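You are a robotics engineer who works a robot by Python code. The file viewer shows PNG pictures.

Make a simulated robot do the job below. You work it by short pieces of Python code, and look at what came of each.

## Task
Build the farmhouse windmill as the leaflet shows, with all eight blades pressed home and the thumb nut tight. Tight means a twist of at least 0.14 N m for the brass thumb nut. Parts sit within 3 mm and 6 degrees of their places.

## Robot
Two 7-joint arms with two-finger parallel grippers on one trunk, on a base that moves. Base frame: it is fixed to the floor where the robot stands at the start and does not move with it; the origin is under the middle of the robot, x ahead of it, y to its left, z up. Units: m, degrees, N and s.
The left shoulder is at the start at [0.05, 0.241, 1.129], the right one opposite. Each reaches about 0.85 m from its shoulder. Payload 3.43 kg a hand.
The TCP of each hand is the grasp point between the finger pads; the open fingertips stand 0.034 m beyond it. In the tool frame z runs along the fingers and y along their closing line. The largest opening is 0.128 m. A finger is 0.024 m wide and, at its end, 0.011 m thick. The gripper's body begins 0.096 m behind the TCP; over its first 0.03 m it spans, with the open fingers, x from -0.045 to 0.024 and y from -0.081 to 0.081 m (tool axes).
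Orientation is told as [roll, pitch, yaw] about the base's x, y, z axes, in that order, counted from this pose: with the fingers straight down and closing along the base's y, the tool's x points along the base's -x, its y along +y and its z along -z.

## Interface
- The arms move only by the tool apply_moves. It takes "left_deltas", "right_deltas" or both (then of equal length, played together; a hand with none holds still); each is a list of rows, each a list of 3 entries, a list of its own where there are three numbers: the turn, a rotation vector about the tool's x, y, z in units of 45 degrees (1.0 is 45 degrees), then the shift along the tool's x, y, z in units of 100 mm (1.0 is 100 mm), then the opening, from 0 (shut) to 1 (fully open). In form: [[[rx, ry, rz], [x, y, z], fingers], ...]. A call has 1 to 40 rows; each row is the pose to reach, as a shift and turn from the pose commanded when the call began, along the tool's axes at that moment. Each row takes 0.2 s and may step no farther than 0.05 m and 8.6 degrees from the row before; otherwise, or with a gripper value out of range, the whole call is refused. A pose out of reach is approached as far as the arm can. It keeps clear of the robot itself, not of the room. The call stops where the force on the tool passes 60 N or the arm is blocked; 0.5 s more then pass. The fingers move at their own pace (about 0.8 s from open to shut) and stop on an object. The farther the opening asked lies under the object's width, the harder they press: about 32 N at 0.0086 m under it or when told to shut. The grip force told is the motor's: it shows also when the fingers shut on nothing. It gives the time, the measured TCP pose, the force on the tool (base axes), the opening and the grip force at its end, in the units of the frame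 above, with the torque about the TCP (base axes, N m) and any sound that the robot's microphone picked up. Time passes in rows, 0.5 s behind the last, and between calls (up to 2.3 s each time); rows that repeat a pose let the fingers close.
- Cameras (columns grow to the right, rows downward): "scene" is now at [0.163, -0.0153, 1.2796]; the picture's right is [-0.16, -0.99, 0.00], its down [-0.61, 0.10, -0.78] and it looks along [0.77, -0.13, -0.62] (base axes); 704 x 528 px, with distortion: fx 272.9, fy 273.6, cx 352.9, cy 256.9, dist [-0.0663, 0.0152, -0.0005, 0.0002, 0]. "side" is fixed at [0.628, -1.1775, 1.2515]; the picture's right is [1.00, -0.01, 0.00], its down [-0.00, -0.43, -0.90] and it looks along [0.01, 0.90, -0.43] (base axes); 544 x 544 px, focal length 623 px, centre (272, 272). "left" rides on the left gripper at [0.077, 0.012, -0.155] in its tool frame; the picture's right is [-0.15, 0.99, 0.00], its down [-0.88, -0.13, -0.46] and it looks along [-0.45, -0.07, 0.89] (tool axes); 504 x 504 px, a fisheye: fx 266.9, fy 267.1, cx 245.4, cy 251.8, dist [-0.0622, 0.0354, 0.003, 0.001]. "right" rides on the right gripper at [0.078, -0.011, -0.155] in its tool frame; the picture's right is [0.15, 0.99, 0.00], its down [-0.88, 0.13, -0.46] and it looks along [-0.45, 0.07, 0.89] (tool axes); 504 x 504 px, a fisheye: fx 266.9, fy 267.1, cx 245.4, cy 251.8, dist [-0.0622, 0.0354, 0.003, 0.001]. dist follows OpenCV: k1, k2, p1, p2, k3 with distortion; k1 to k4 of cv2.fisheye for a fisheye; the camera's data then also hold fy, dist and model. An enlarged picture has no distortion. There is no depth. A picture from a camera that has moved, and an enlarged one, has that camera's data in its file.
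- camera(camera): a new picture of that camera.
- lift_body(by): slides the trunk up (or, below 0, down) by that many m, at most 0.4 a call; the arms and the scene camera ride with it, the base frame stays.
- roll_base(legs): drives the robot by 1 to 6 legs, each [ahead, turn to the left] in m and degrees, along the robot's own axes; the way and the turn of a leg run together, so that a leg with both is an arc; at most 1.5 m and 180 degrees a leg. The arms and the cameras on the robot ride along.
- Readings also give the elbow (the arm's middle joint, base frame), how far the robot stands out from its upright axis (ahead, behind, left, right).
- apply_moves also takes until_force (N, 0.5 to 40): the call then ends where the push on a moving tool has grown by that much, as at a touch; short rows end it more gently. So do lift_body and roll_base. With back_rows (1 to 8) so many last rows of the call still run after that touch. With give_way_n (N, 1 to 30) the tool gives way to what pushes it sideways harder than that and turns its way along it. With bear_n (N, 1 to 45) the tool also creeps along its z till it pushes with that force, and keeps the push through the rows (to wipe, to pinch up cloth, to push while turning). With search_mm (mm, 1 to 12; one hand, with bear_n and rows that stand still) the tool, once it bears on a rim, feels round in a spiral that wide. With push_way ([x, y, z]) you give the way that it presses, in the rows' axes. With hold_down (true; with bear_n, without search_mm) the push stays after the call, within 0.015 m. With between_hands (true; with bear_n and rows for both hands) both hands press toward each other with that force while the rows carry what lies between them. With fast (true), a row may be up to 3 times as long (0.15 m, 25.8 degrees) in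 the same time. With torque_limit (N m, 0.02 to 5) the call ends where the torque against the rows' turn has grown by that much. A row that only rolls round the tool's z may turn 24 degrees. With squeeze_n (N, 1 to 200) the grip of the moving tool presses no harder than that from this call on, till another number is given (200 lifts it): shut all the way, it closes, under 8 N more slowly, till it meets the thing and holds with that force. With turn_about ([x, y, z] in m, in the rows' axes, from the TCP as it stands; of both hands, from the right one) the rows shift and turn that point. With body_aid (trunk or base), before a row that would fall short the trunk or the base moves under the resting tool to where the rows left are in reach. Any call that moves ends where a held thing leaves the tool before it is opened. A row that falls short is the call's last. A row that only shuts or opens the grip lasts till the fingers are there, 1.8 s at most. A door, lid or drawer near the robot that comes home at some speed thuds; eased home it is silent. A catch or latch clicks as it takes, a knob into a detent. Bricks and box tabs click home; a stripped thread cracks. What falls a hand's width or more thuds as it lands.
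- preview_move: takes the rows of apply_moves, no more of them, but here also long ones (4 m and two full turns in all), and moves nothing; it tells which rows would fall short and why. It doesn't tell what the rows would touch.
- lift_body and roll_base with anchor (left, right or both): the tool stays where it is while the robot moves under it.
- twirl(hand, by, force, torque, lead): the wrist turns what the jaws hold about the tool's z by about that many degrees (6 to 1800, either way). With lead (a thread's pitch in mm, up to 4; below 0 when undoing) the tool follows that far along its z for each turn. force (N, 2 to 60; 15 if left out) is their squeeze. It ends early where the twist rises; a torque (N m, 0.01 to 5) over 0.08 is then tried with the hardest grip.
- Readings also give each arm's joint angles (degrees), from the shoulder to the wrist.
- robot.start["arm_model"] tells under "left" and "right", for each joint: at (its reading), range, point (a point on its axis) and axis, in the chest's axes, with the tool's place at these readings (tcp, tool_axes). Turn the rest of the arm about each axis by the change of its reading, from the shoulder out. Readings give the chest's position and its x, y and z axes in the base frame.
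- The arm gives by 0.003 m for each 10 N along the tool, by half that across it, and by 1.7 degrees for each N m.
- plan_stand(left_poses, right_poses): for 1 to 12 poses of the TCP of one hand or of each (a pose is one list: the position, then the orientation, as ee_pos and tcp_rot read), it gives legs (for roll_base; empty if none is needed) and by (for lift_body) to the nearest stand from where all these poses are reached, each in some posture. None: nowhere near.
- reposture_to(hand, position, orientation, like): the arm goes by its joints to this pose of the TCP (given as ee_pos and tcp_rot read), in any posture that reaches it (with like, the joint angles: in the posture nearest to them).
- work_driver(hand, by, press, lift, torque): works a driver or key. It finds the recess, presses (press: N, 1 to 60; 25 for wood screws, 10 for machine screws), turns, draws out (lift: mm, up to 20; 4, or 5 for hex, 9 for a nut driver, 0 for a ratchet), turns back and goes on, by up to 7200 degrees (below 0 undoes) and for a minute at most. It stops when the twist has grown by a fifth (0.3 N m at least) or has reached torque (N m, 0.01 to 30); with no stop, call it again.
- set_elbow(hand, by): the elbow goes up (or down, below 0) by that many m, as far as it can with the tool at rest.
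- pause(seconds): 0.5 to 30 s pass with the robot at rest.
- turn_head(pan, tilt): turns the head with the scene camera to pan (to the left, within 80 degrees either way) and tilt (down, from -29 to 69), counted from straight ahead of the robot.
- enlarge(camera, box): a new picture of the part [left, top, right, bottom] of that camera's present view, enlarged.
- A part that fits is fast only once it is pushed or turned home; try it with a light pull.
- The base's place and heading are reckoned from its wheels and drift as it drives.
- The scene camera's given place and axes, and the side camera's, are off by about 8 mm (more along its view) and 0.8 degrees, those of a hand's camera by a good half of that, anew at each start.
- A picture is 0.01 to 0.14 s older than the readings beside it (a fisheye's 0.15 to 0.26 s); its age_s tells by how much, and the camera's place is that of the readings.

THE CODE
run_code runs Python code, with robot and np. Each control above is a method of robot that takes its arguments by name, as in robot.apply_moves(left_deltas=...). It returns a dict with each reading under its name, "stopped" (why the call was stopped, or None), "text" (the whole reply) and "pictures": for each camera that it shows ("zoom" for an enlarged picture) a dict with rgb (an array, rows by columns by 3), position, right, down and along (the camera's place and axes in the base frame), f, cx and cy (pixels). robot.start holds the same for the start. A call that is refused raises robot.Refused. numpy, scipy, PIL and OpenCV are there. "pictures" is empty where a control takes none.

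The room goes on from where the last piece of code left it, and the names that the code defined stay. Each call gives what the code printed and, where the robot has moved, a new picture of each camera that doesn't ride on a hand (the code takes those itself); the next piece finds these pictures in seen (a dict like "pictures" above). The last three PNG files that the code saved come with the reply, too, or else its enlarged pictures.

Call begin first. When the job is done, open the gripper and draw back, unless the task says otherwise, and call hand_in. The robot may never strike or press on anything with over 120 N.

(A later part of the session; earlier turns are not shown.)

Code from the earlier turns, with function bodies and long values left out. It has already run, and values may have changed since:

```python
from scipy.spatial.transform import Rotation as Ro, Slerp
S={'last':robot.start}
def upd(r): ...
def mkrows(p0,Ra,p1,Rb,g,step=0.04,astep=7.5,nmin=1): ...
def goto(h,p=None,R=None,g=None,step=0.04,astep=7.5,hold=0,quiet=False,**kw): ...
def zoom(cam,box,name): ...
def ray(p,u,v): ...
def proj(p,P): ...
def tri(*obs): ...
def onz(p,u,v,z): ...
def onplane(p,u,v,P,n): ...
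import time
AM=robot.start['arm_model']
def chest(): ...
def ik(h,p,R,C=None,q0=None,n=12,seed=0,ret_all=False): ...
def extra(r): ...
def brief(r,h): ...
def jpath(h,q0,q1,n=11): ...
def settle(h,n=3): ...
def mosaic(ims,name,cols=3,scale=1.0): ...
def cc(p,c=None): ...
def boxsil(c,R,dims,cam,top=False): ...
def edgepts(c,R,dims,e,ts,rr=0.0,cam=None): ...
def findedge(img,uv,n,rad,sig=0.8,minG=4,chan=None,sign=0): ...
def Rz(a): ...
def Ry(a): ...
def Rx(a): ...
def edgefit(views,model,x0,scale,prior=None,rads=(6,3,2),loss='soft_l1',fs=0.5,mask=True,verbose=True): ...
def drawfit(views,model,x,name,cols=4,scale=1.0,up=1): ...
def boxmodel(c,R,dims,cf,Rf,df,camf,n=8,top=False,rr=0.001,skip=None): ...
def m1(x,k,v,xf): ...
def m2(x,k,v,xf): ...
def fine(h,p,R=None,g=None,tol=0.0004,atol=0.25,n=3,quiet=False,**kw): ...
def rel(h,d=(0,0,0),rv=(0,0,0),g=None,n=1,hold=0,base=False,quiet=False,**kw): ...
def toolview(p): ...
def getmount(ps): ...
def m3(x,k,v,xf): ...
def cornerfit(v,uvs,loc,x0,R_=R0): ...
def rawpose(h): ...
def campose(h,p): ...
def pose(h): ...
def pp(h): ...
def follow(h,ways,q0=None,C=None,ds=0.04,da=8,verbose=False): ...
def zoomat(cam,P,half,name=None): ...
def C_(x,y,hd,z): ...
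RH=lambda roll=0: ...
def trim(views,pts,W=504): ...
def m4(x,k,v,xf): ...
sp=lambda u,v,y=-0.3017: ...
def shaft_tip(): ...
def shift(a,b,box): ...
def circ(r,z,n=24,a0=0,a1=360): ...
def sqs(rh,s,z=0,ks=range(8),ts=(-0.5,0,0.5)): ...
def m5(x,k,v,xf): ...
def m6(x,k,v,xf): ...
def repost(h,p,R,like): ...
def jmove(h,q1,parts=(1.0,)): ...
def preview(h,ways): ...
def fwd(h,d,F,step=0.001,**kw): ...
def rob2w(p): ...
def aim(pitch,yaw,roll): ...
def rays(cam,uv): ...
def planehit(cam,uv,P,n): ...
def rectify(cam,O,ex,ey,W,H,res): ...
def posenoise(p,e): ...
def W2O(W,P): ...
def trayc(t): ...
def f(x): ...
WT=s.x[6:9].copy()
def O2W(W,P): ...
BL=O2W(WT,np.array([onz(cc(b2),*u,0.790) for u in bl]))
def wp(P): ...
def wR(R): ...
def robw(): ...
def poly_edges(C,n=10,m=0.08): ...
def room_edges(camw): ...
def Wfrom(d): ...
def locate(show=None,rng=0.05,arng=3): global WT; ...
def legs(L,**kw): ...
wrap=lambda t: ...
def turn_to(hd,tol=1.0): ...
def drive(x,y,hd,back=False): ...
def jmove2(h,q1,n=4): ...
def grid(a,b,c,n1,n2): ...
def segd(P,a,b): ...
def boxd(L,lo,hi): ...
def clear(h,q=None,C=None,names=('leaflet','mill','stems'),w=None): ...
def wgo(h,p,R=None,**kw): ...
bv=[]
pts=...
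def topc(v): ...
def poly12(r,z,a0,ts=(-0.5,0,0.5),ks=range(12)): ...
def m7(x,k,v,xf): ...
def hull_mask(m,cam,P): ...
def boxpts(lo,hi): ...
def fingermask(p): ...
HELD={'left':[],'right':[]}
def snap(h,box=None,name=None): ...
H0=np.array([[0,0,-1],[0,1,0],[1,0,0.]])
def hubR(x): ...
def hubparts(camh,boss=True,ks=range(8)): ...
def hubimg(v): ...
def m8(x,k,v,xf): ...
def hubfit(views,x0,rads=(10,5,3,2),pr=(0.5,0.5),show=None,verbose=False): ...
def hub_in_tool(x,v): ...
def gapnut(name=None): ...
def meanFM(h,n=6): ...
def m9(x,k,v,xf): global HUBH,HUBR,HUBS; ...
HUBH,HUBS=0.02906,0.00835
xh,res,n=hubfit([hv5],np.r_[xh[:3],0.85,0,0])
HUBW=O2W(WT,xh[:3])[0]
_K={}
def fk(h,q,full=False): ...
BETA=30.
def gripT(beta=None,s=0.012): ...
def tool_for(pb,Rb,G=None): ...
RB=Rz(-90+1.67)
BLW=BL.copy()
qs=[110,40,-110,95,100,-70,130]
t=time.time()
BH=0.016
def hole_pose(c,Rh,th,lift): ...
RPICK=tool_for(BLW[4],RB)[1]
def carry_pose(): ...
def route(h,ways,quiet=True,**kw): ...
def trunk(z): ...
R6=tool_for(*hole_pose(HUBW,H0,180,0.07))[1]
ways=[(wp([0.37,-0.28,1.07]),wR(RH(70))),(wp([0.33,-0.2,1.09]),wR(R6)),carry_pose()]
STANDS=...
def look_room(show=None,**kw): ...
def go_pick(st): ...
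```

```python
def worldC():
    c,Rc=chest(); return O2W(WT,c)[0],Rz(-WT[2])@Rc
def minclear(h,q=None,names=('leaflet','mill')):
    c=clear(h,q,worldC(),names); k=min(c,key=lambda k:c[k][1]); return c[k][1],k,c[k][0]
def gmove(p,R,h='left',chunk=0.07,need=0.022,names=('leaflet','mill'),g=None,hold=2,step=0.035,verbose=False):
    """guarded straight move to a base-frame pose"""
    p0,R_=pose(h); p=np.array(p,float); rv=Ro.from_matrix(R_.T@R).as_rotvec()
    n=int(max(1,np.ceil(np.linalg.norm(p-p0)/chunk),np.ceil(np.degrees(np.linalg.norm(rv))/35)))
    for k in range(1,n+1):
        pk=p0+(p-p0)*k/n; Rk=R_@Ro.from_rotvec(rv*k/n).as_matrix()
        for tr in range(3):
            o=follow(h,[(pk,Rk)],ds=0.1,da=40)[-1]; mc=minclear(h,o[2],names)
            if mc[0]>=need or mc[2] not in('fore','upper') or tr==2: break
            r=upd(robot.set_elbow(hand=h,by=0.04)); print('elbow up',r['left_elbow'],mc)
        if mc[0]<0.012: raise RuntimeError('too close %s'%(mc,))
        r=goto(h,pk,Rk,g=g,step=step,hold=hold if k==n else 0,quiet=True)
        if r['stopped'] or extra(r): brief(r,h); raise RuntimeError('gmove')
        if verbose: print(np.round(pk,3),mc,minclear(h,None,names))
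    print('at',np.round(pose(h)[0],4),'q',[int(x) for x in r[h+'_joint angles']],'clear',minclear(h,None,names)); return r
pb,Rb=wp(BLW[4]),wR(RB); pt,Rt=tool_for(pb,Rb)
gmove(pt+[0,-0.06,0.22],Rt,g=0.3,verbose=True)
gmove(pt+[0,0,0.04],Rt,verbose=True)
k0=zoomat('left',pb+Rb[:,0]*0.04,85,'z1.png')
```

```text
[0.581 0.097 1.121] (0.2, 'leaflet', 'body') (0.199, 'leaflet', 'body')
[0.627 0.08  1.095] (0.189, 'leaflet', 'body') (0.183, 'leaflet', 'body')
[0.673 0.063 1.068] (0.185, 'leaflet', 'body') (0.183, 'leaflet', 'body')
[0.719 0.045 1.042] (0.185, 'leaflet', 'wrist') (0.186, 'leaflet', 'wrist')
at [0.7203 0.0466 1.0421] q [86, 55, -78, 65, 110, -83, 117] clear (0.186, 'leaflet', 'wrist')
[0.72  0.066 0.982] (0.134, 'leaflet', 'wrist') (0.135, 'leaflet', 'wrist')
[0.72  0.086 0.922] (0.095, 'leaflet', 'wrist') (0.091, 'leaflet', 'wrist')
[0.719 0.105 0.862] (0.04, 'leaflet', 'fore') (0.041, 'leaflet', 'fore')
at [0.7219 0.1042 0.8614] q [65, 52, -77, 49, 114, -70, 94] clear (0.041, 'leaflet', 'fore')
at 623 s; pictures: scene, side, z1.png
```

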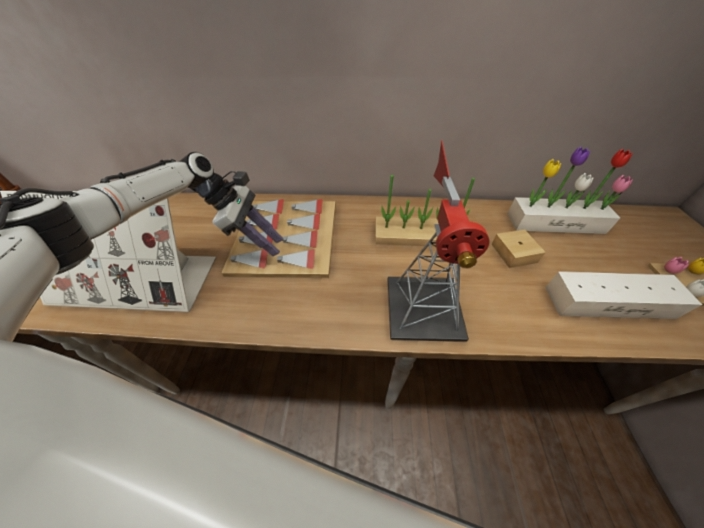

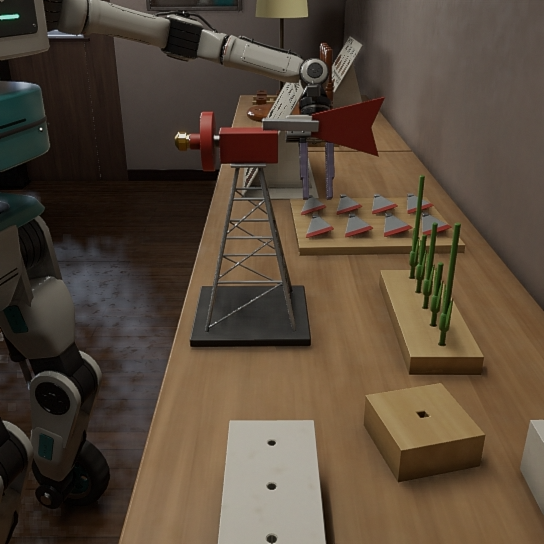

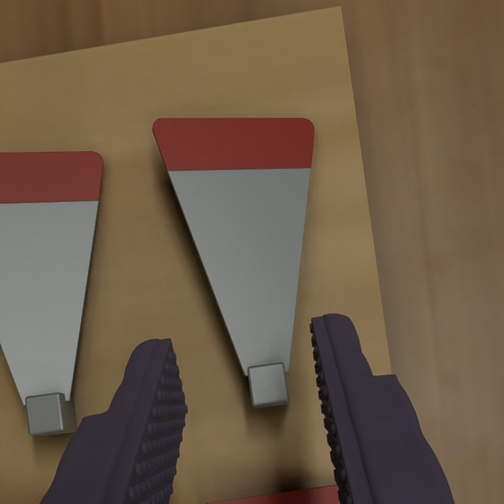

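```python
BM=dict(bx=0.013,by=0.013,d=0.003,g=20.,w0=0.0078,w1=0.0262,x1=0.077,L=0.092)
def plate(m,x,s):
    w=m['w0']+(m['w1']-m['w0'])*(x-0.0035)/(m['x1']-0.0035); g=np.radians(m['g'])
    return np.array([x,s*w*np.cos(g),-m['d']+s*w*np.sin(g)])
def bladeparts(m):
    P=[];T=[];K=[]
    def seg(a,b,n,k,mg=0.15):
        for t in np.linspace(mg,1-mg,n): P.append(a+(b-a)*t);T.append((b-a)/np.linalg.norm(b-a));K.append(k)
    hx,hy=m['bx']/2,m['by']/2; z=-0.0005; A=np.array
    seg(A([-hx,-hy,z]),A([-hx,hy,z]),7,0); seg(A([hx,-hy,z]),A([hx,hy,z]),7,3)
    for s in(-1,1):
        seg(A([-hx,s*hy,z]),A([0.003,s*hy,z]),6,0)
        seg(plate(m,0.009,s),plate(m,m['x1'],s),16,0,0.03)
    seg(plate(m,m['x1'],-1),plate(m,m['x1'],1),14,1,0.08); seg(plate(m,m['L'],-1),plate(m,m['L'],1),14,2,0.12)
    return A(P),A(T),K
BOPT=[dict(chan=[0,0,1],sig=0.7,minG=1.5),dict(chan=[0.7,-0.7,0],sig=0.7,minG=2),dict(chan=[0.6,-0.8,0],sig=0.7,minG=1.5),dict(chan=[0.3,0.4,0.3],sig=0.7,minG=1.5)]
keys=list(BM)
views=[b[0] for b in bv]+[b[1] for b in bv]+[k0]
for v in views[:6]: v['gw']=0.1153
def m10(x,k,v,xf):
    m=dict(zip(keys,x[:8])); P,T,K=bladeparts(m)
    if k<6: c,rv=x[8:11],x[11:14]; cam=posenoise(cc(v),np.r_[x[20+3*(k%3):23+3*(k%3)],0,0,0])
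    else: c,rv=x[14:17],x[17:20]; cam=cc(v)
    R=Rz(rv[2])@Ry(rv[1])@Rx(rv[0]); return cam,P@R.T+c,T@R.T,[BOPT[i] for i in K]
c0=np.mean([trim([b[0] for b in bv],pts[k])[0] for k in list(pts)[:4]],0); print(c0)
c4=planehit(cc(k0),np.array([267,384.]),np.array([0,0,c0[2]]),np.array([0,0,1.]))[0]; print(c4,pb)
x0=np.r_[list(BM.values()),c0,0,0,-88.1,c4,0,0,-88.3+WT[2],np.zeros(9)]
for v in views[:3]: v['rs']=2
xb=edgefit(views,m10,x0,np.r_[1e-3,1e-3,1e-3,1,[1e-3]*7,1,1,1,[1e-3]*3,1,1,1,np.ones(9)],rads=(8,5,3,2),prior=lambda x:np.r_[x[20:]/0.8,x[11]*3,x[12]*3,x[17]*3,x[18]*3])
print(dict(zip(keys,np.round(xb[:8],5)))); print(np.round(xb[8:20],4)); print(np.round(xb[20:],2))
drawfit(views,m10,xb,'m.png',4,0.8)
```

```text
[0.854475 0.226975 0.793275]
[0.7191332  0.08985357 0.793275  ] [0.71985008 0.09176649 0.792     ]
rad 8 n [42, 42, 41, 86, 72, 85, 72] med|res| 0.22
rad 5 n [42, 42, 43, 86, 77, 84, 86] med|res| 0.19
rad 3 n [42, 42, 43, 86, 77, 83, 86] med|res| 0.19
rad 2 n [42, 42, 43, 86, 77, 83, 86] med|res| 0.18
{'bx': np.float64(0.01251), 'by': np.float64(0.01163), 'd': np.float64(0.00353), 'g': np.float64(17.54685), 'w0': np.float64(0.00771), 'w1': np.float64(0.02636), 'x1': np.float64(0.07785), 'L': np.float64(0.09676)}
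[  0.8542   0.2274   0.795    0.253    0.3151 -88.2006   0.7188   0.0899
   0.7951   0.2337   0.1907 -87.6856]
[-0.37 -0.06 -0.19  0.27  1.62  0.83  0.05 -0.58 -0.21]
at 623 s; pictures: m.png
```

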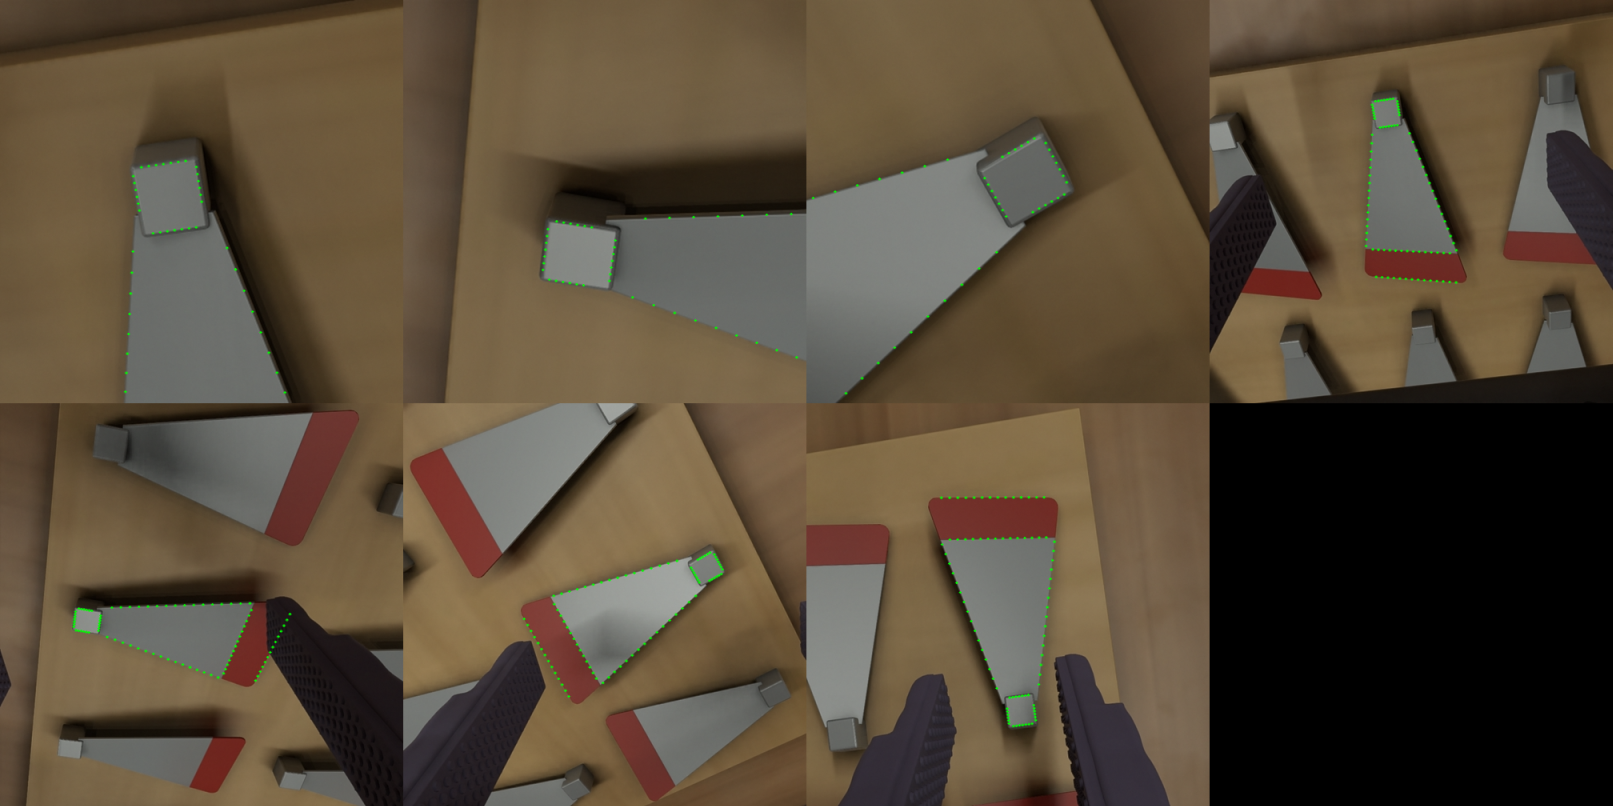

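```python
BM=dict(bx=0.0117,by=0.0117,d=0.00303,g=17.55,w0=0.00771,w1=0.02636,x1=0.07785,L=0.09676)
def bladeparts(m):
    P=[];T=[];K=[]
    def seg(a,b,n,k,mg=0.15):
        for t in np.linspace(mg,1-mg,n): P.append(a+(b-a)*t);T.append((b-a)/np.linalg.norm(b-a));K.append(k)
    hx,hy=m['bx']/2,m['by']/2; z=0.0; A=np.array
    seg(A([-hx-.0004,-hy,z]),A([-hx-.0004,hy,z]),7,0)
    for s in(-1,1):
        seg(A([-hx,s*hy,z]),A([0.003,s*hy,z]),6,0)
        seg(plate(m,0.009,s),plate(m,m['x1'],s),20,0,0.03)
    seg(plate(m,m['x1'],-1),plate(m,m['x1'],1),14,1,0.08); seg(plate(m,m['L'],-1),plate(m,m['L'],1),14,2,0.12)
    return A(P),A(T),K
BP=bladeparts(BM)
def bladefit(v,c0,R0_,pr=(3,3,0),rads=(8,4,2),show=None,zprior=None):
    """blade pose in the tool frame of view v; c0,R0_ in the tool frame"""
    def mm(x,k,v,xf):
        R=R0_@Ro.from_rotvec(np.radians(x[3:])).as_matrix(); return cc(toolview(v)),BP[0]@R.T+x[:3],BP[1]@R.T,[BOPT[i] for i in BP[2]]
    x=edgefit([v],mm,np.r_[c0,0,0,0],[1e-3]*3+[1]*3,rads=rads,prior=lambda x:x[3:]*np.array(pr),verbose=False)
    if show: drawfit([v],mm,x,show,1)
    return x[:3],R0_@Ro.from_rotvec(np.radians(x[3:])).as_matrix(),x[3:],np.median(np.abs(S['fit'].fun)),len(S['fit'].fun)
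def see_blade(pb,Rb,show=None,half=80,**kw):
    v=zoomat('left',pb+Rb[:,0]*0.042,half)
    c,R,d,res,n=bladefit(v,v['tR'].T@(pb-v['tp']),v['tR'].T@Rb,show=show,**kw)
    print('blade in tool',np.round(c*1000,2),'turn',np.round(d,2),'res %.2f n %d'%(res,n))
    return c,R,v
def servo(c,R,g,Rg,up=0.0,n=3,hold=3,**kw):
    """move so that the thing now at (c,R) in the tool comes to (g,Rg); stay 'up' above along its z"""
    dR=R@Rg.T; d=c+R[:,2]*up-dR@g
    return rel('left',d,np.degrees(Ro.from_matrix(dR).as_rotvec()),n=n,hold=hold,**kw)
pb=xb[14:17]-[0,0,0.0005]; Rb=Rz(xb[19])
c,R,v=see_blade(pb,Rb)
G,RG=gripT(); print(G)
o=follow('left',[(pt,Rt)])[-1]; print(minclear('left',o[2]))
r=upd(robot.set_elbow(hand='left',by=0.08)); print(r['left_elbow'],minclear('left'))
o=follow('left',[(pt,Rt)])[-1]; print(minclear('left',o[2]))
c,R,v=see_blade(pb,Rb)
CORNER=np.array([-0.012,0,0.034])
r=servo(c,R,CORNER,RG,up=0.006,n=6,g=0.0,hold=4); print(minclear('left'))
c,R,v=see_blade(pb,Rb); print('corner above top',R.T@(CORNER-c))
r=rel('left',-R[:,2]*0.010,n=20,until_force=2.5)
c,R,v=see_blade(pb,Rb,show='z1.png'); print('corner above top',R.T@(CORNER-c),v['tp']+v['tR']@c)
```

```text
blade in tool [-21.32   3.61  64.99] turn [ 0.28  0.08 -0.01] res 0.08 n 90
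[-0.00300788  0.          0.03260981]
(0.03, 'leaflet', 'fore')
[0.4544, 0.2363, 1.2068] (0.044, 'leaflet', 'fore')
(0.031, 'leaflet', 'fore')
blade in tool [-21.87   4.62  65.21] turn [ 0.16  0.05 -0.14] res 0.06 n 90
Traceback (most recent call last):
  File "code104", line 39, in <module>
    r=servo(c,R,CORNER,RG,up=0.006,n=6,g=0.0,hold=4); print(minclear('left'))
TypeError: servo() got multiple values for argument 'g'
at 625 s; pictures: scene, side, 824_zoom.png, 827_zoom.png
```

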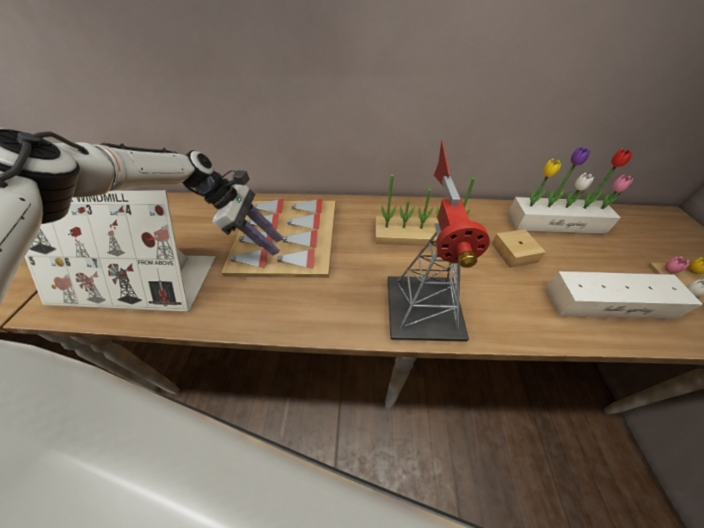

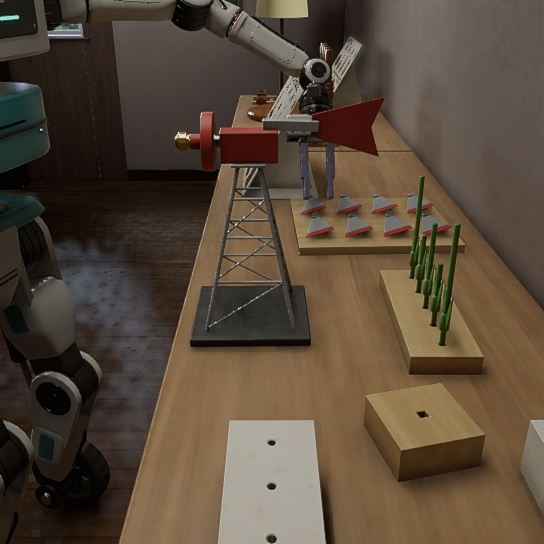

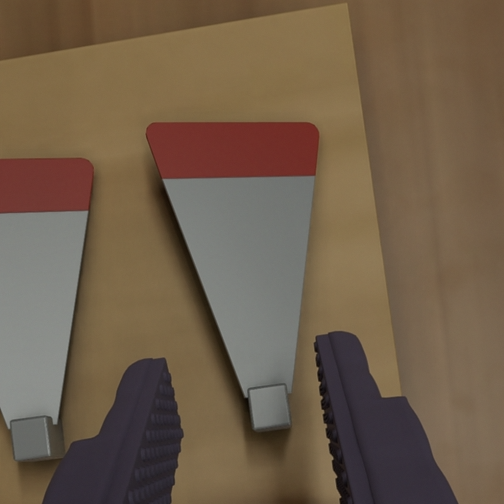

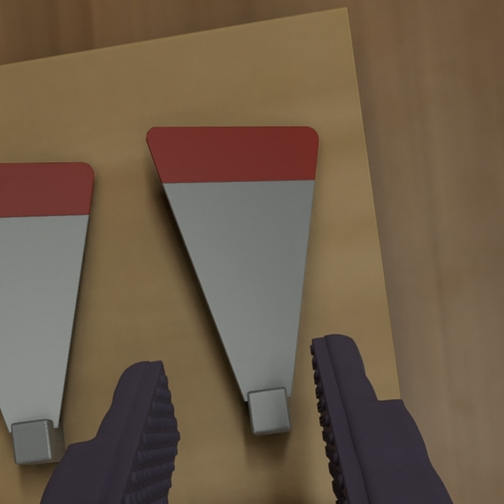

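```python
def servo(c,R,cg,Rg,up=0.0,n=3,hold=3,**kw):
    dR=R@Rg.T; d=c+R[:,2]*up-dR@cg
    return rel('left',d,np.degrees(Ro.from_matrix(dR).as_rotvec()),n=n,hold=hold,**kw)
r=servo(c,R,CORNER,RG,up=0.006,n=6,g=0.0,hold=4); print(minclear('left'))
c,R,v=see_blade(pb,Rb); print('corner above top',R.T@(CORNER-c))
r=rel('left',-R[:,2]*0.012,n=24,until_force=2.5)
c,R,v=see_blade(pb,Rb,show='z1.png'); print('corner above top',R.T@(CORNER-c),v['tp']+v['tR']@c)
```

```text
left t 626.7 pos [0.7136, 0.0954, 0.8343] rot [-0.4, 29.9, 92.2] F [0.6, 0.3, -1.3] M [0.01, 0.01, 0.04] w 0.0 gf 24.8 q [84, 50, -123, 50, 149, -56, 84] stop None
(0.04, 'leaflet', 'fore')
blade in tool [-15.64  -4.36  38.42] turn [ 0.08  0.01 -0.29] res 0.04 n 61
corner above top [ 0.00097497 -0.00437661  0.00562801]
left t 630.1 pos [0.7137, 0.0961, 0.8299] rot [-0.4, 29.9, 92.2] F [-0.4, 0.5, 0.7] M [-0.03, 0.05, 0.0] w 0.0 gf 24.7 q [77, 51, -110, 49, 139, -59, 86] stop stopped in row 14 (left hand): the force on the tool changed by as much as was asked; the commanded pose now lies on the row's line, as far along as the tool got stopped in row 14 (left hand): the force on the tool changed by as much as was asked; the commanded pose now lies on the row's line, as far along as the tool got
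blade in tool [-11.7   -4.11  34.87] turn [ 0.11  0.05 -0.29] res 0.05 n 63
corner above top [-0.00065782 -0.00412083  0.00059113] [0.71862928 0.09081365 0.79317356]
at 630 s; pictures: scene, side, z1.png
```

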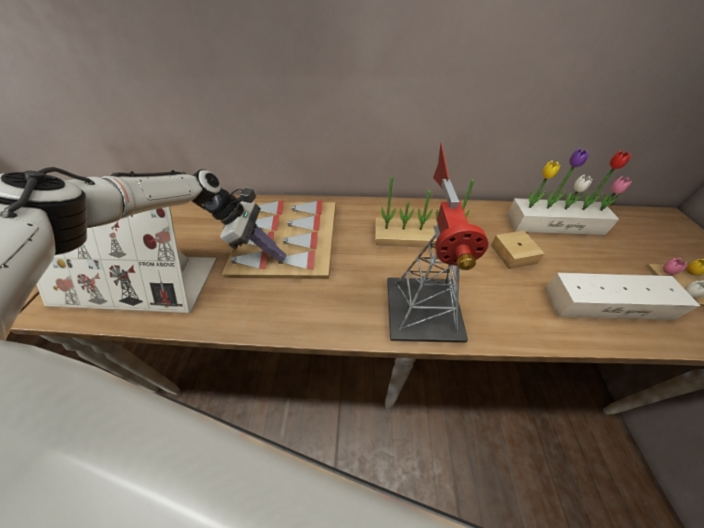

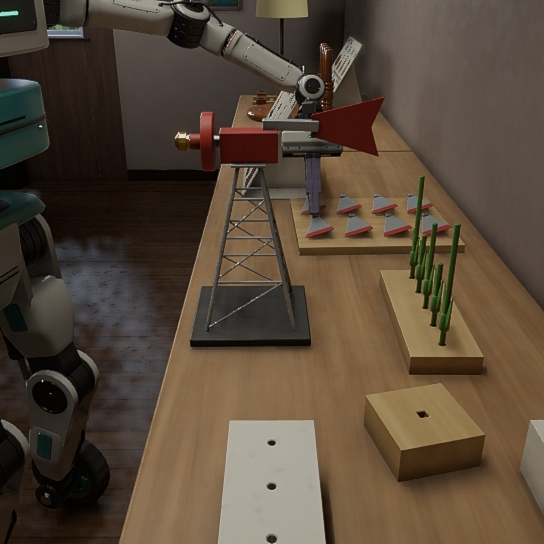

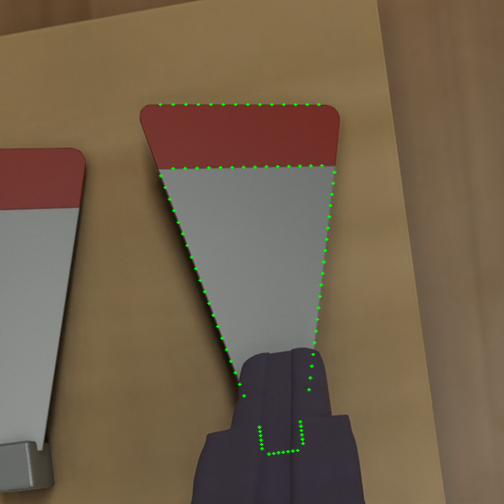

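```python
GV=G-0.0006*RG[:,2]
def blade_servo(pb,Rb,cg,Rg,up,tol=0.0004,it=5,show=None):
    for i in range(it):
        c,R,v=see_blade(pb,Rb,show=show); pb=v['tp']+v['tR']@c; 
        e=c+R[:,2]*up-cg; ea=np.degrees(np.linalg.norm(Ro.from_matrix(R@Rg.T).as_rotvec()))
        if np.linalg.norm(e)<tol and ea<0.8: break
        if i<it-1: r=servo(c,R,cg,Rg,up=up,n=max(2,int(np.linalg.norm(e)/0.003)),hold=3,quiet=True)
        if S['last']['stopped']: raise RuntimeError(S['last']['stopped'])
    print('err (blade axes, mm)',np.round(R.T@e*1000,2),'ang %.2f'%ea,'F',S['last']['left_force'],minclear('left'))
    return c,R,pb
r=rel('left',R[:,2]*0.008,n=3,hold=1)
r=rel('left',g=0.2,hold=4)
c,R,pb=blade_servo(pb,Rb,GV,RG,0.010,tol=0.0008)
c,R,pb=blade_servo(pb,Rb,GV,RG,0.0,show='z1.png')
```

```text
left t 630.9 pos [0.7125, 0.0961, 0.8382] rot [-0.5, 29.9, 92.2] F [-0.5, 0.4, 0.4] M [0.0, -0.02, 0.05] w 0.0 gf 25.0 q [78, 52, -111, 51, 138, -58, 88] stop None
left t 632.7 pos [0.7127, 0.0964, 0.8382] rot [-0.5, 29.9, 92.2] F [-0.4, 0.5, -0.5] M [-0.01, 0.0, 0.03] w 0.0259 gf 0.1 q [78, 52, -111, 51, 138, -59, 88] stop None
blade in tool [-16.    -5.29  41.95] turn [ 0.24  0.08 -0.28] res 0.08 n 85
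blade in tool [-8.47 -0.14 41.09] turn [ 0.25  0.11 -0.22] res 0.11 n 90
err (blade axes, mm) [-0.49  0.18  0.53] ang 0.23 F [0.2, -0.2, 0.4] (0.033, 'leaflet', 'fore')
blade in tool [-8.47 -0.11 41.  ] turn [ 0.26  0.14 -0.22] res 0.10 n 90
blade in tool [-3.92  0.45 33.08] turn [ 0.29 -0.   -0.13] res 0.07 n 89
blade in tool [-3.65  0.58 33.38] turn [ 0.2   0.1  -0.21] res 0.11 n 89
blade in tool [-2.91 -0.6  33.79] turn [ 0.2   0.07 -0.3 ] res 0.10 n 90
blade in tool [-2.79 -0.48 33.14] turn [ 0.26  0.07 -0.27] res 0.08 n 90
err (blade axes, mm) [0.46 0.48 0.25] ang 0.28 F [-0.7, -0.1, -0.5] (0.031, 'leaflet', 'fore')
at 639 s; pictures: scene, side, z1.png
```

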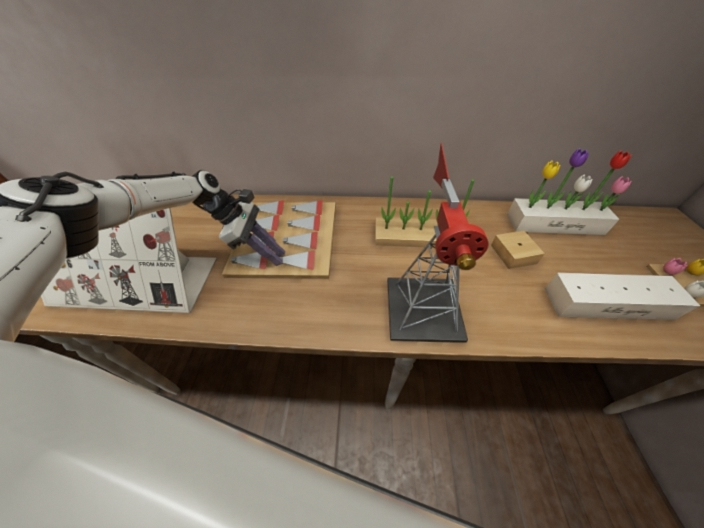

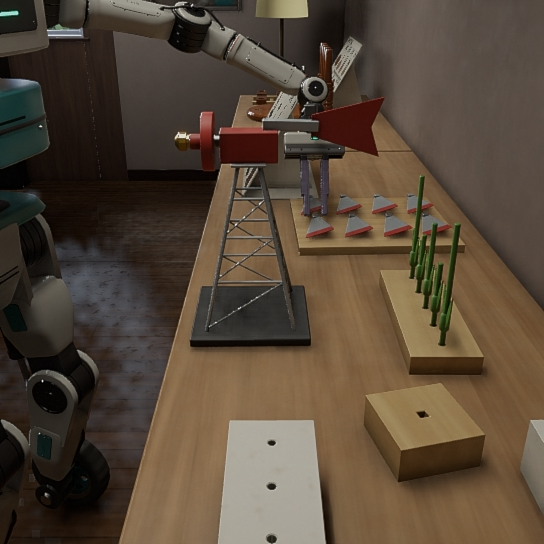

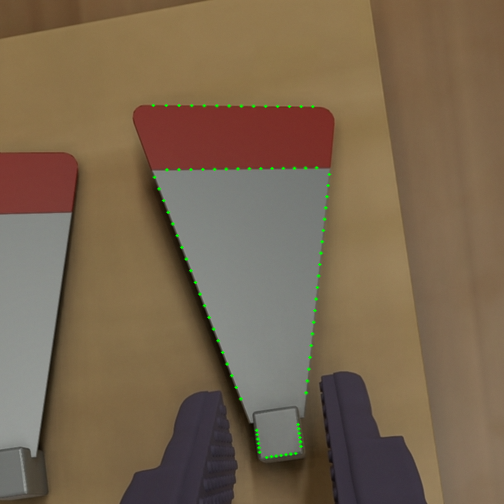

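```python
r=rel('left',g=0.0,hold=4)
c,R,v=see_blade(pb,Rb,pr=(0.3,0.3,0),show='z1.png')
r=rel('left',[0,0,0.008],base=True,n=8,hold=1)
r=rel('left',[0,0,0.025],base=True,n=10,hold=2)
def see_held(c,R,show=None,pr=(0.05,0.05,0)):
    v=snap('left',[165,90,325,250+10]); c,R,d,res,n=bladefit(v,c,R,show=show,pr=pr)
    print('held',np.round(c*1000,2),'vs plan',np.round(RG.T@(c-GV)*1000,2),np.round(np.degrees(Ro.from_matrix(RG.T@R).as_rotvec()),2),'res %.2f n %d'%(res,n)); return c,R,v
ch,Rh,v=see_held(c,R,'z2.png')
sb=zoomat('side',[0.735,0.07,0.82],45,'z3.png')
```

```text
left t 640.2 pos [0.7184, 0.1042, 0.8233] rot [0.1, 29.9, 92.0] F [0.4, 0.2, 0.2] M [0.01, -0.01, 0.02] w 0.0118 gf 32.2 q [75, 49, -109, 44, 140, -61, 84] stop None
blade in tool [-2.65 -0.22 32.84] turn [ 0.08  0.32 -0.14] res 0.04 n 71
left t 642.1 pos [0.7181, 0.1022, 0.8305] rot [0.4, 29.8, 92.1] F [-1.8, 0.9, -1.7] M [0.06, 0.14, -0.01] w 0.0118 gf 31.7 q [76, 49, -109, 44, 139, -62, 85] stop None
left t 644.7 pos [0.7176, 0.1045, 0.8557] rot [0.0, 29.8, 92.1] F [0.0, 0.2, -0.2] M [0.02, -0.02, 0.0] w 0.0118 gf 31.4 q [79, 52, -109, 49, 137, -63, 88] stop None
held [-3.11 -0.35 34.05] vs plan [ 0.63  0.35 -0.7 ] [ 0.25 -0.17  0.08] res 0.08 n 70
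at 645 s; pictures: scene, side, z1.png, z2.png, z3.png
```

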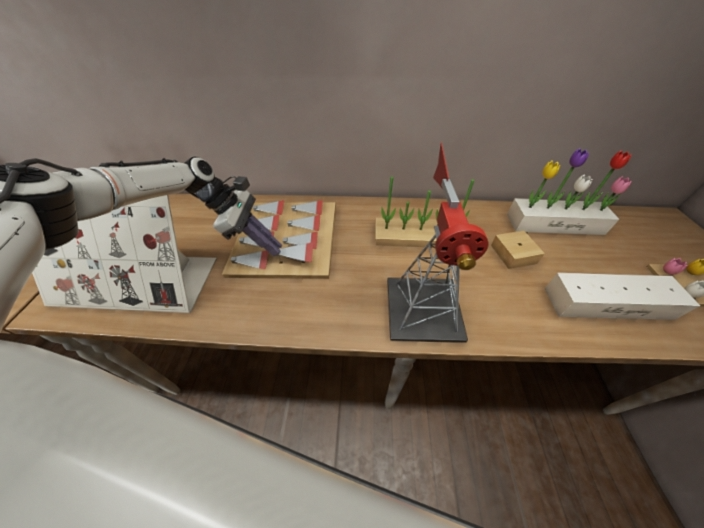

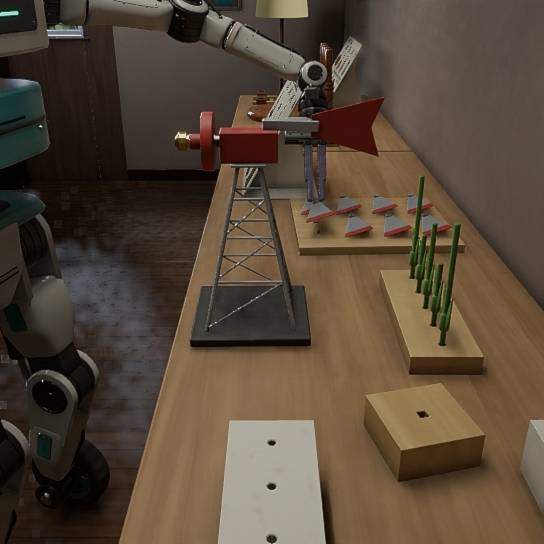

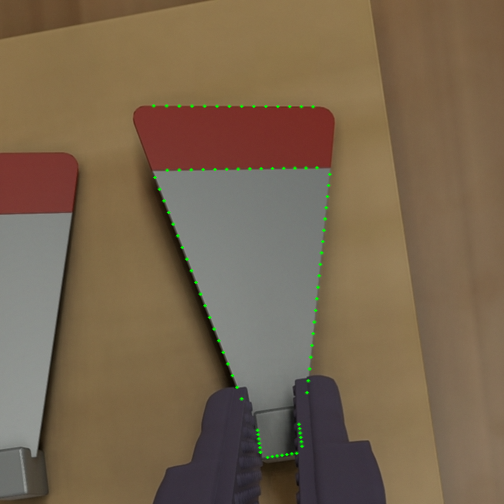

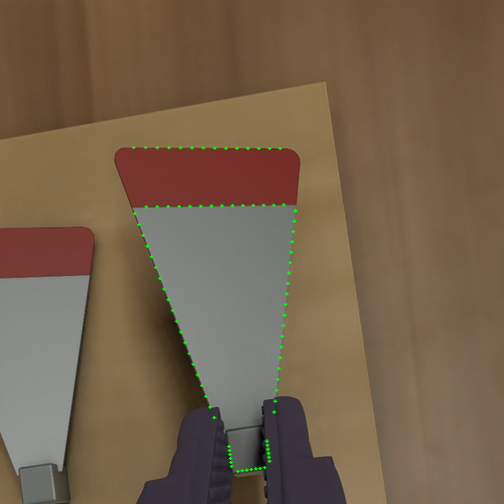

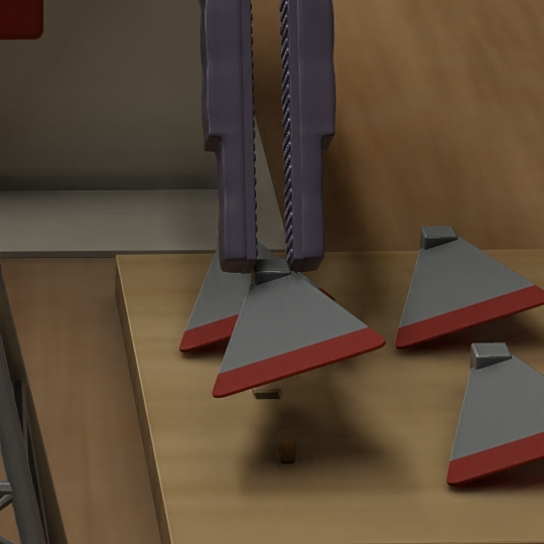

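```python
IST=(-0.27,-0.235,-20)
def leave_tray():
    p,R=pose('left')
    gmove(p+[0,-0.03,0.20],R,chunk=0.1,hold=0)
    p,R=pose('left'); cp,cR=carry_pose()
    gmove([p[0],p[1],cp[2]],R,chunk=0.15,hold=0)
    gmove(cp,cR,chunk=0.15,hold=0)
def go_insert():
    X,Y,H=robw()
    a=np.degrees(np.arctan2(Y-IST[1],X-IST[0]))
    if a>20 and X>0.12: legs([[-(X-0.03)/np.cos(np.radians(H)),0]])
    drive(*IST,back=True); trunk(1.18); look_room()
leave_tray(); go_insert()
ch,Rh,v=see_held(ch,Rh)
p0,R_=tool_for(*hole_pose(HUBW,H0,180,0.08),G=(ch,Rh))
_=preview('left',[(wp(p0+[-0.05,0.08,0.02]),wR(R_)),(wp(p0),wR(R_))])
r=route('left',[(wp(p0+[-0.05,0.08,0.02]),wR(R_)),(wp(p0),wR(R_))],hold=2)
hv=snap('left',[150,90,340,280+20],'z1.png')
sb=zoomat('side',[0.47,-0.30,1.02],75,'z2.png')
```

```text
at [0.7178 0.0762 1.0542] q [106, 56, -111, 62, 130, -77, 107] clear (0.166, 'leaflet', 'body')
at [0.7173 0.0782 1.1453] q [116, 52, -111, 56, 131, -88, 110] clear (0.229, 'leaflet', 'body')
at [0.5359 0.1076 1.1439] q [129, 87, -106, 106, 122, -91, 132] clear (0.227, 'leaflet', 'body')
drove to [ -0.263  -0.228 -19.463]
trunk 1.1847 None []
locate score 0.042 res 0.55 n 105/112 shift [ 0.0079 -0.0035  0.2459] robot [ -0.271  -0.22  -19.709] OK
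held [-2.66 -0.06 32.02] vs plan [0.01 0.06 1.29] [0.22 0.3  0.11] res 0.04 n 69
every row is in reach
left t 665.1 pos [0.4142, -0.3114, 1.0332] rot [-0.5, -59.8, 1.5] F [-0.4, -0.4, -0.6] M [0.0, -0.03, -0.01] w 0.0118 gf 31.6 q [109, 18, -122, 90, 46, -71, 108] stop None
at 665 s; pictures: scene, side, z1.png, z2.png
```

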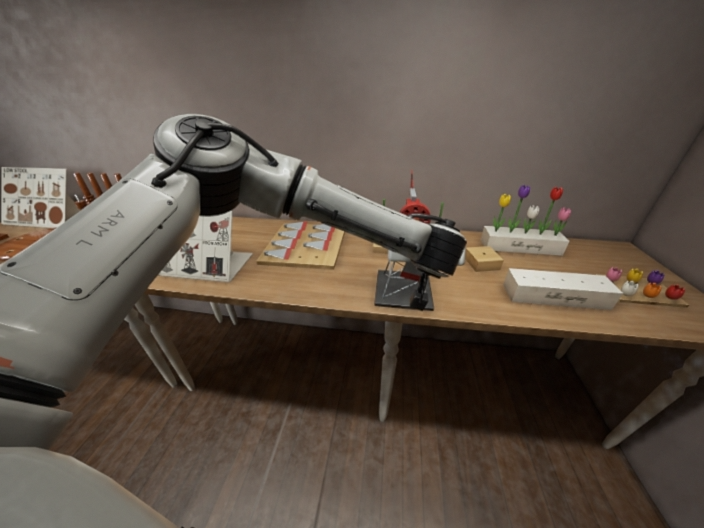

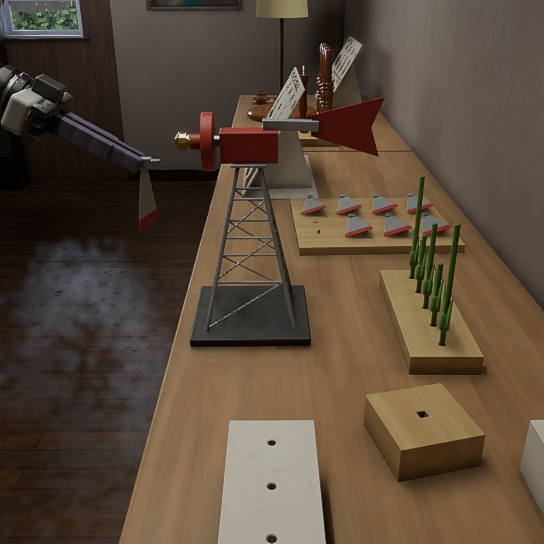

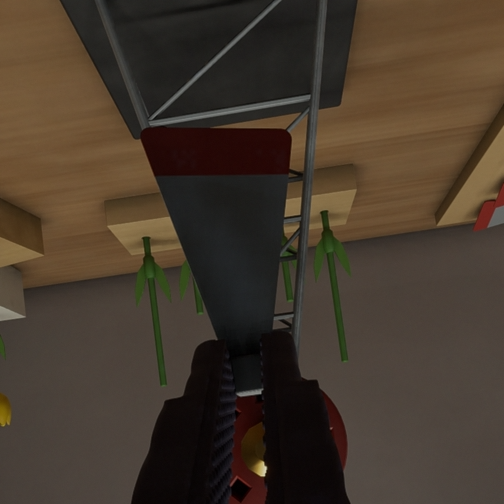

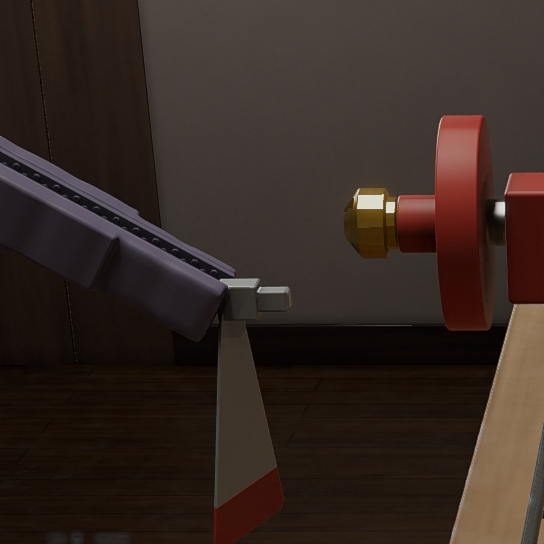

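```python
BH=0.014; PEG=0.0125
def blade_hull(c,R):
    m=BM; P=[plate(m,x,s) for x in(0.0035,m['L']) for s in(-1,1)]
    return [np.array(P)@R.T+c, boxpts([-.0066,-.0066,-BH],[.0066,.0066,0])@R.T+c]
GH=(GV+RG@np.array([0.0005,0.0002,-0.0003]),Rh); HELD['left']=blade_hull(*GH)
def hub_view(xh,half=60,show=None,rads=(10,5,3,2),pr=(0.5,0.5)):
    v=zoomat('left',xh[:3],half)
    x,res,n=hubfit([v],xh,rads=rads,pr=pr,show=show); print('hub',np.round(x,4),'res %.2f n %d'%(res,n)); return x,v
r=rel('left',[0,0.065,0],base=True,n=4,hold=3)
xh0=np.r_[wp(HUBW),WT[2]+0.25,-0.4,0.7]
xh,v=hub_view(xh0,show='z1.png',rads=(20,10,5,3,2))
p1,R1=tool_for(*hole_pose(xh[:3],hubR(np.r_[xh[:3],WT[2]+0.25,-0.3,xh[5]]),180,PEG+0.030),G=GH)
r=goto('left',p1+[-0.03,0,0],R1,step=0.02)
r=goto('left',p1,R1,step=0.01,hold=3)
v=zoomat('left',xh[:3]+[0,0,-0.02],85,'z2.png')
sb=zoomat('side',[0.51,-0.30,1.035],45,'z3.png')
```

```text
left t 666.5 pos [0.4139, -0.2435, 1.0331] rot [-0.4, -59.8, 1.5] F [-0.4, 0.6, -0.3] M [0.0, 0.01, 0.01] w 0.0118 gf 31.8 q [113, 29, -125, 100, 42, -70, 109] stop None
hub [ 0.537  -0.3081  1.0475  1.4029 -0.3841  0.848 ] res 0.14 n 65
left t 667.9 pos [0.4198, -0.3112, 1.0318] rot [-1.3, -59.7, 2.5] F [-0.5, -0.4, -0.4] M [0.02, 0.0, -0.03] w 0.0118 gf 31.6 q [108, 18, -122, 88, 45, -71, 108] stop None
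left t 669.1 pos [0.4482, -0.31, 1.0335] rot [-1.3, -60.2, 2.5] F [-0.4, 0.5, -0.8] M [-0.01, 0.01, 0.0] w 0.0118 gf 31.6 q [107, 17, -122, 82, 46, -67, 105] stop None
at 669 s; pictures: scene, side, z1.png, z2.png, z3.png
```

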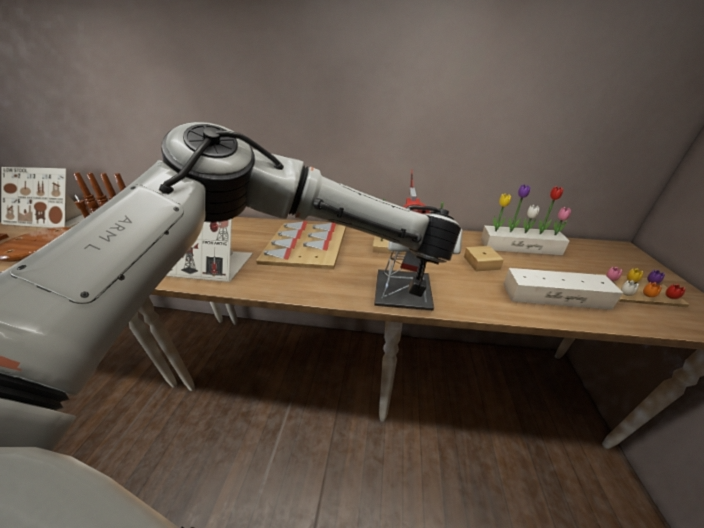

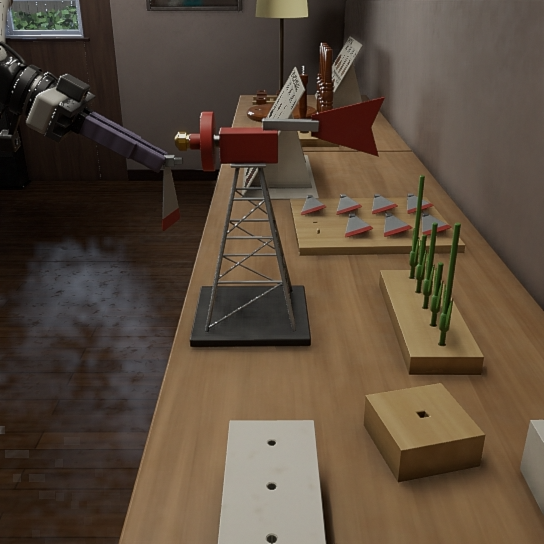

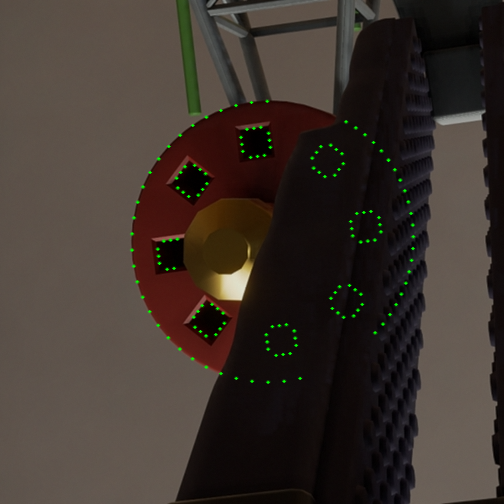

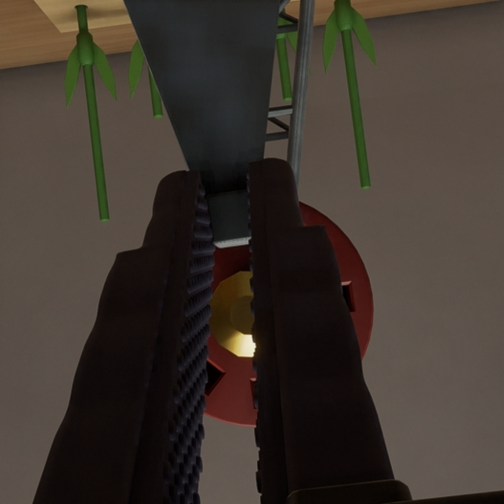

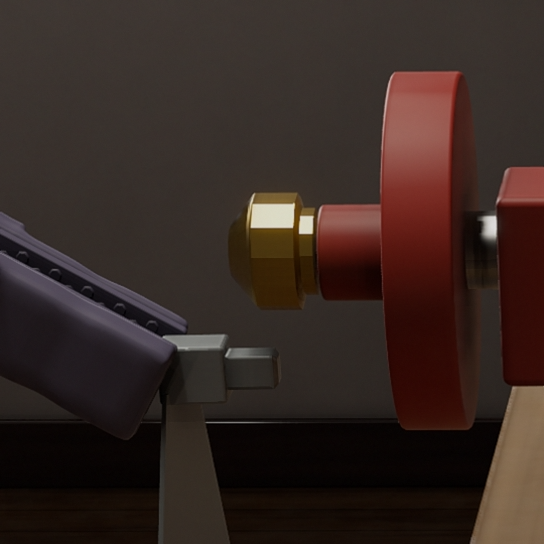

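```python
def hubfit2(v,x0,sig,rads=(8,4,2),show=None):
    x0=np.array(x0,float); w=0.3/np.array(sig,float)
    x=edgefit([hubimg(v)],m8,x0,[1e-3]*3+[1]*3,rads=rads,prior=lambda x:(x-x0)*w,verbose=False)
    if show: drawfit([v],m8,x,show,1)
    return x,np.median(np.abs(S['fit'].fun)),len(S['fit'].fun)-6
def peg_error(xh,th,GH,show=None,sigrot=0.15,rads=(8,4,2)):
    v=zoomat('left',xh[:3]+hubR(xh)@Rz(th)@np.array([0.01,0,0]),66)
    x,res,n=hubfit2(v,xh,[0.0015,0.004,0.004,0.05,0.05,sigrot],show=show,rads=rads)
    c,R=hub_in_tool(x,v); Rk=R@Rz(th); hole=c+Rk[:,0]*HUBH
    tip=GH[0]+GH[1]@np.array([0,0,-BH-PEG]); e=Rk.T@(tip-hole); ang=np.degrees(Ro.from_matrix(Rk.T@GH[1]).as_rotvec())
    print('peg tip - socket (out,tang,lift) mm',np.round(e*1000,2),'ang',np.round(ang,2),'res %.2f n %d'%(res,n),'hub',np.round(x,4)[[0,1,2,5]])
    return e,ang,Rk,x
def peg_servo(xh,th,GH,gap,tol=0.0004,it=5,show=None,bias=(0,0)):
    for i in range(it):
        e,ang,Rk,x=peg_error(xh,th,GH,show=show); d=np.array([bias[0],bias[1],gap])-e
        if np.hypot(d[0],d[1])<tol and abs(d[2])<0.001 and np.abs(ang).max()<0.8: break
        if i==it-1: break
        tip=GH[0]+GH[1]@np.array([0,0,-BH-PEG])
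        r=rel('left',Rk@(d*np.array([0.85,0.85,1])),-Rk@ang,n=max(2,int(np.linalg.norm(d)/0.004)),hold=3,quiet=True,turn_about=[float(t) for t in tip])
        if r['stopped'] or extra(r): brief(r,'left'); raise RuntimeError('servo')
    return e,Rk,x
xh[3]=WT[2]+0.25+0.3; xh[4]=-0.35
e,Rk,x_=peg_servo(xh,180,GH,0.012,tol=0.0008)
e,Rk,x_=peg_servo(xh,180,GH,0.003,show='z1.png')
sb=zoomat('side',[0.525,-0.30,1.03],45,'z2.png')
```

```text
peg tip - socket (out,tang,lift) mm [-2.49 -0.52 31.34] ang [ 0.43  0.21 -0.21] res 0.01 n 2 hub [ 0.537  -0.309   1.0472  0.848 ]
peg tip - socket (out,tang,lift) mm [-0.14 -0.97 10.73] ang [-0.1   0.16  0.35] res 0.01 n 2 hub [ 0.537  -0.3088  1.0465  0.848 ]
peg tip - socket (out,tang,lift) mm [-0.72  0.98 12.74] ang [-0.14 -0.45 -0.07] res 0.00 n 1 hub [ 0.537  -0.308   1.0471  0.848 ]
peg tip - socket (out,tang,lift) mm [ 1.46  0.08 11.77] ang [-0.04  0.1  -0.13] res 0.00 n 2 hub [ 0.5369 -0.3087  1.0476  0.848 ]
peg tip - socket (out,tang,lift) mm [ 1.01  0.64 13.13] ang [-0.12  0.05 -0.16] res 0.00 n 1 hub [ 0.537  -0.3079  1.0469  0.848 ]
peg tip - socket (out,tang,lift) mm [ 1.01  0.64 13.13] ang [-0.12  0.05 -0.16] res 0.00 n 1 hub [ 0.537  -0.308   1.0469  0.848 ]
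peg tip - socket (out,tang,lift) mm [-1.23 -1.37  1.69] ang [0.37 0.17 0.29] res 0.01 n 3 hub [ 0.5369 -0.3093  1.0478  0.8501]
peg tip - socket (out,tang,lift) mm [-0.62 -0.35  2.84] ang [-0.1   0.07 -0.17] res 0.00 n 2 hub [ 0.5369 -0.3086  1.048   0.848 ]
peg tip - socket (out,tang,lift) mm [-0.63 -3.33  1.79] ang [-0.09  0.07 -0.14] res 0.02 n 2 hub [ 0.537  -0.3118  1.046   0.848 ]
peg tip - socket (out,tang,lift) mm [1.48 3.3  3.5 ] ang [-0.11 -0.46  0.39] res 0.04 n 7 hub [ 0.5363 -0.3084  1.0469  0.8379]
at 678 s; pictures: scene, side, z1.png, z2.png
```

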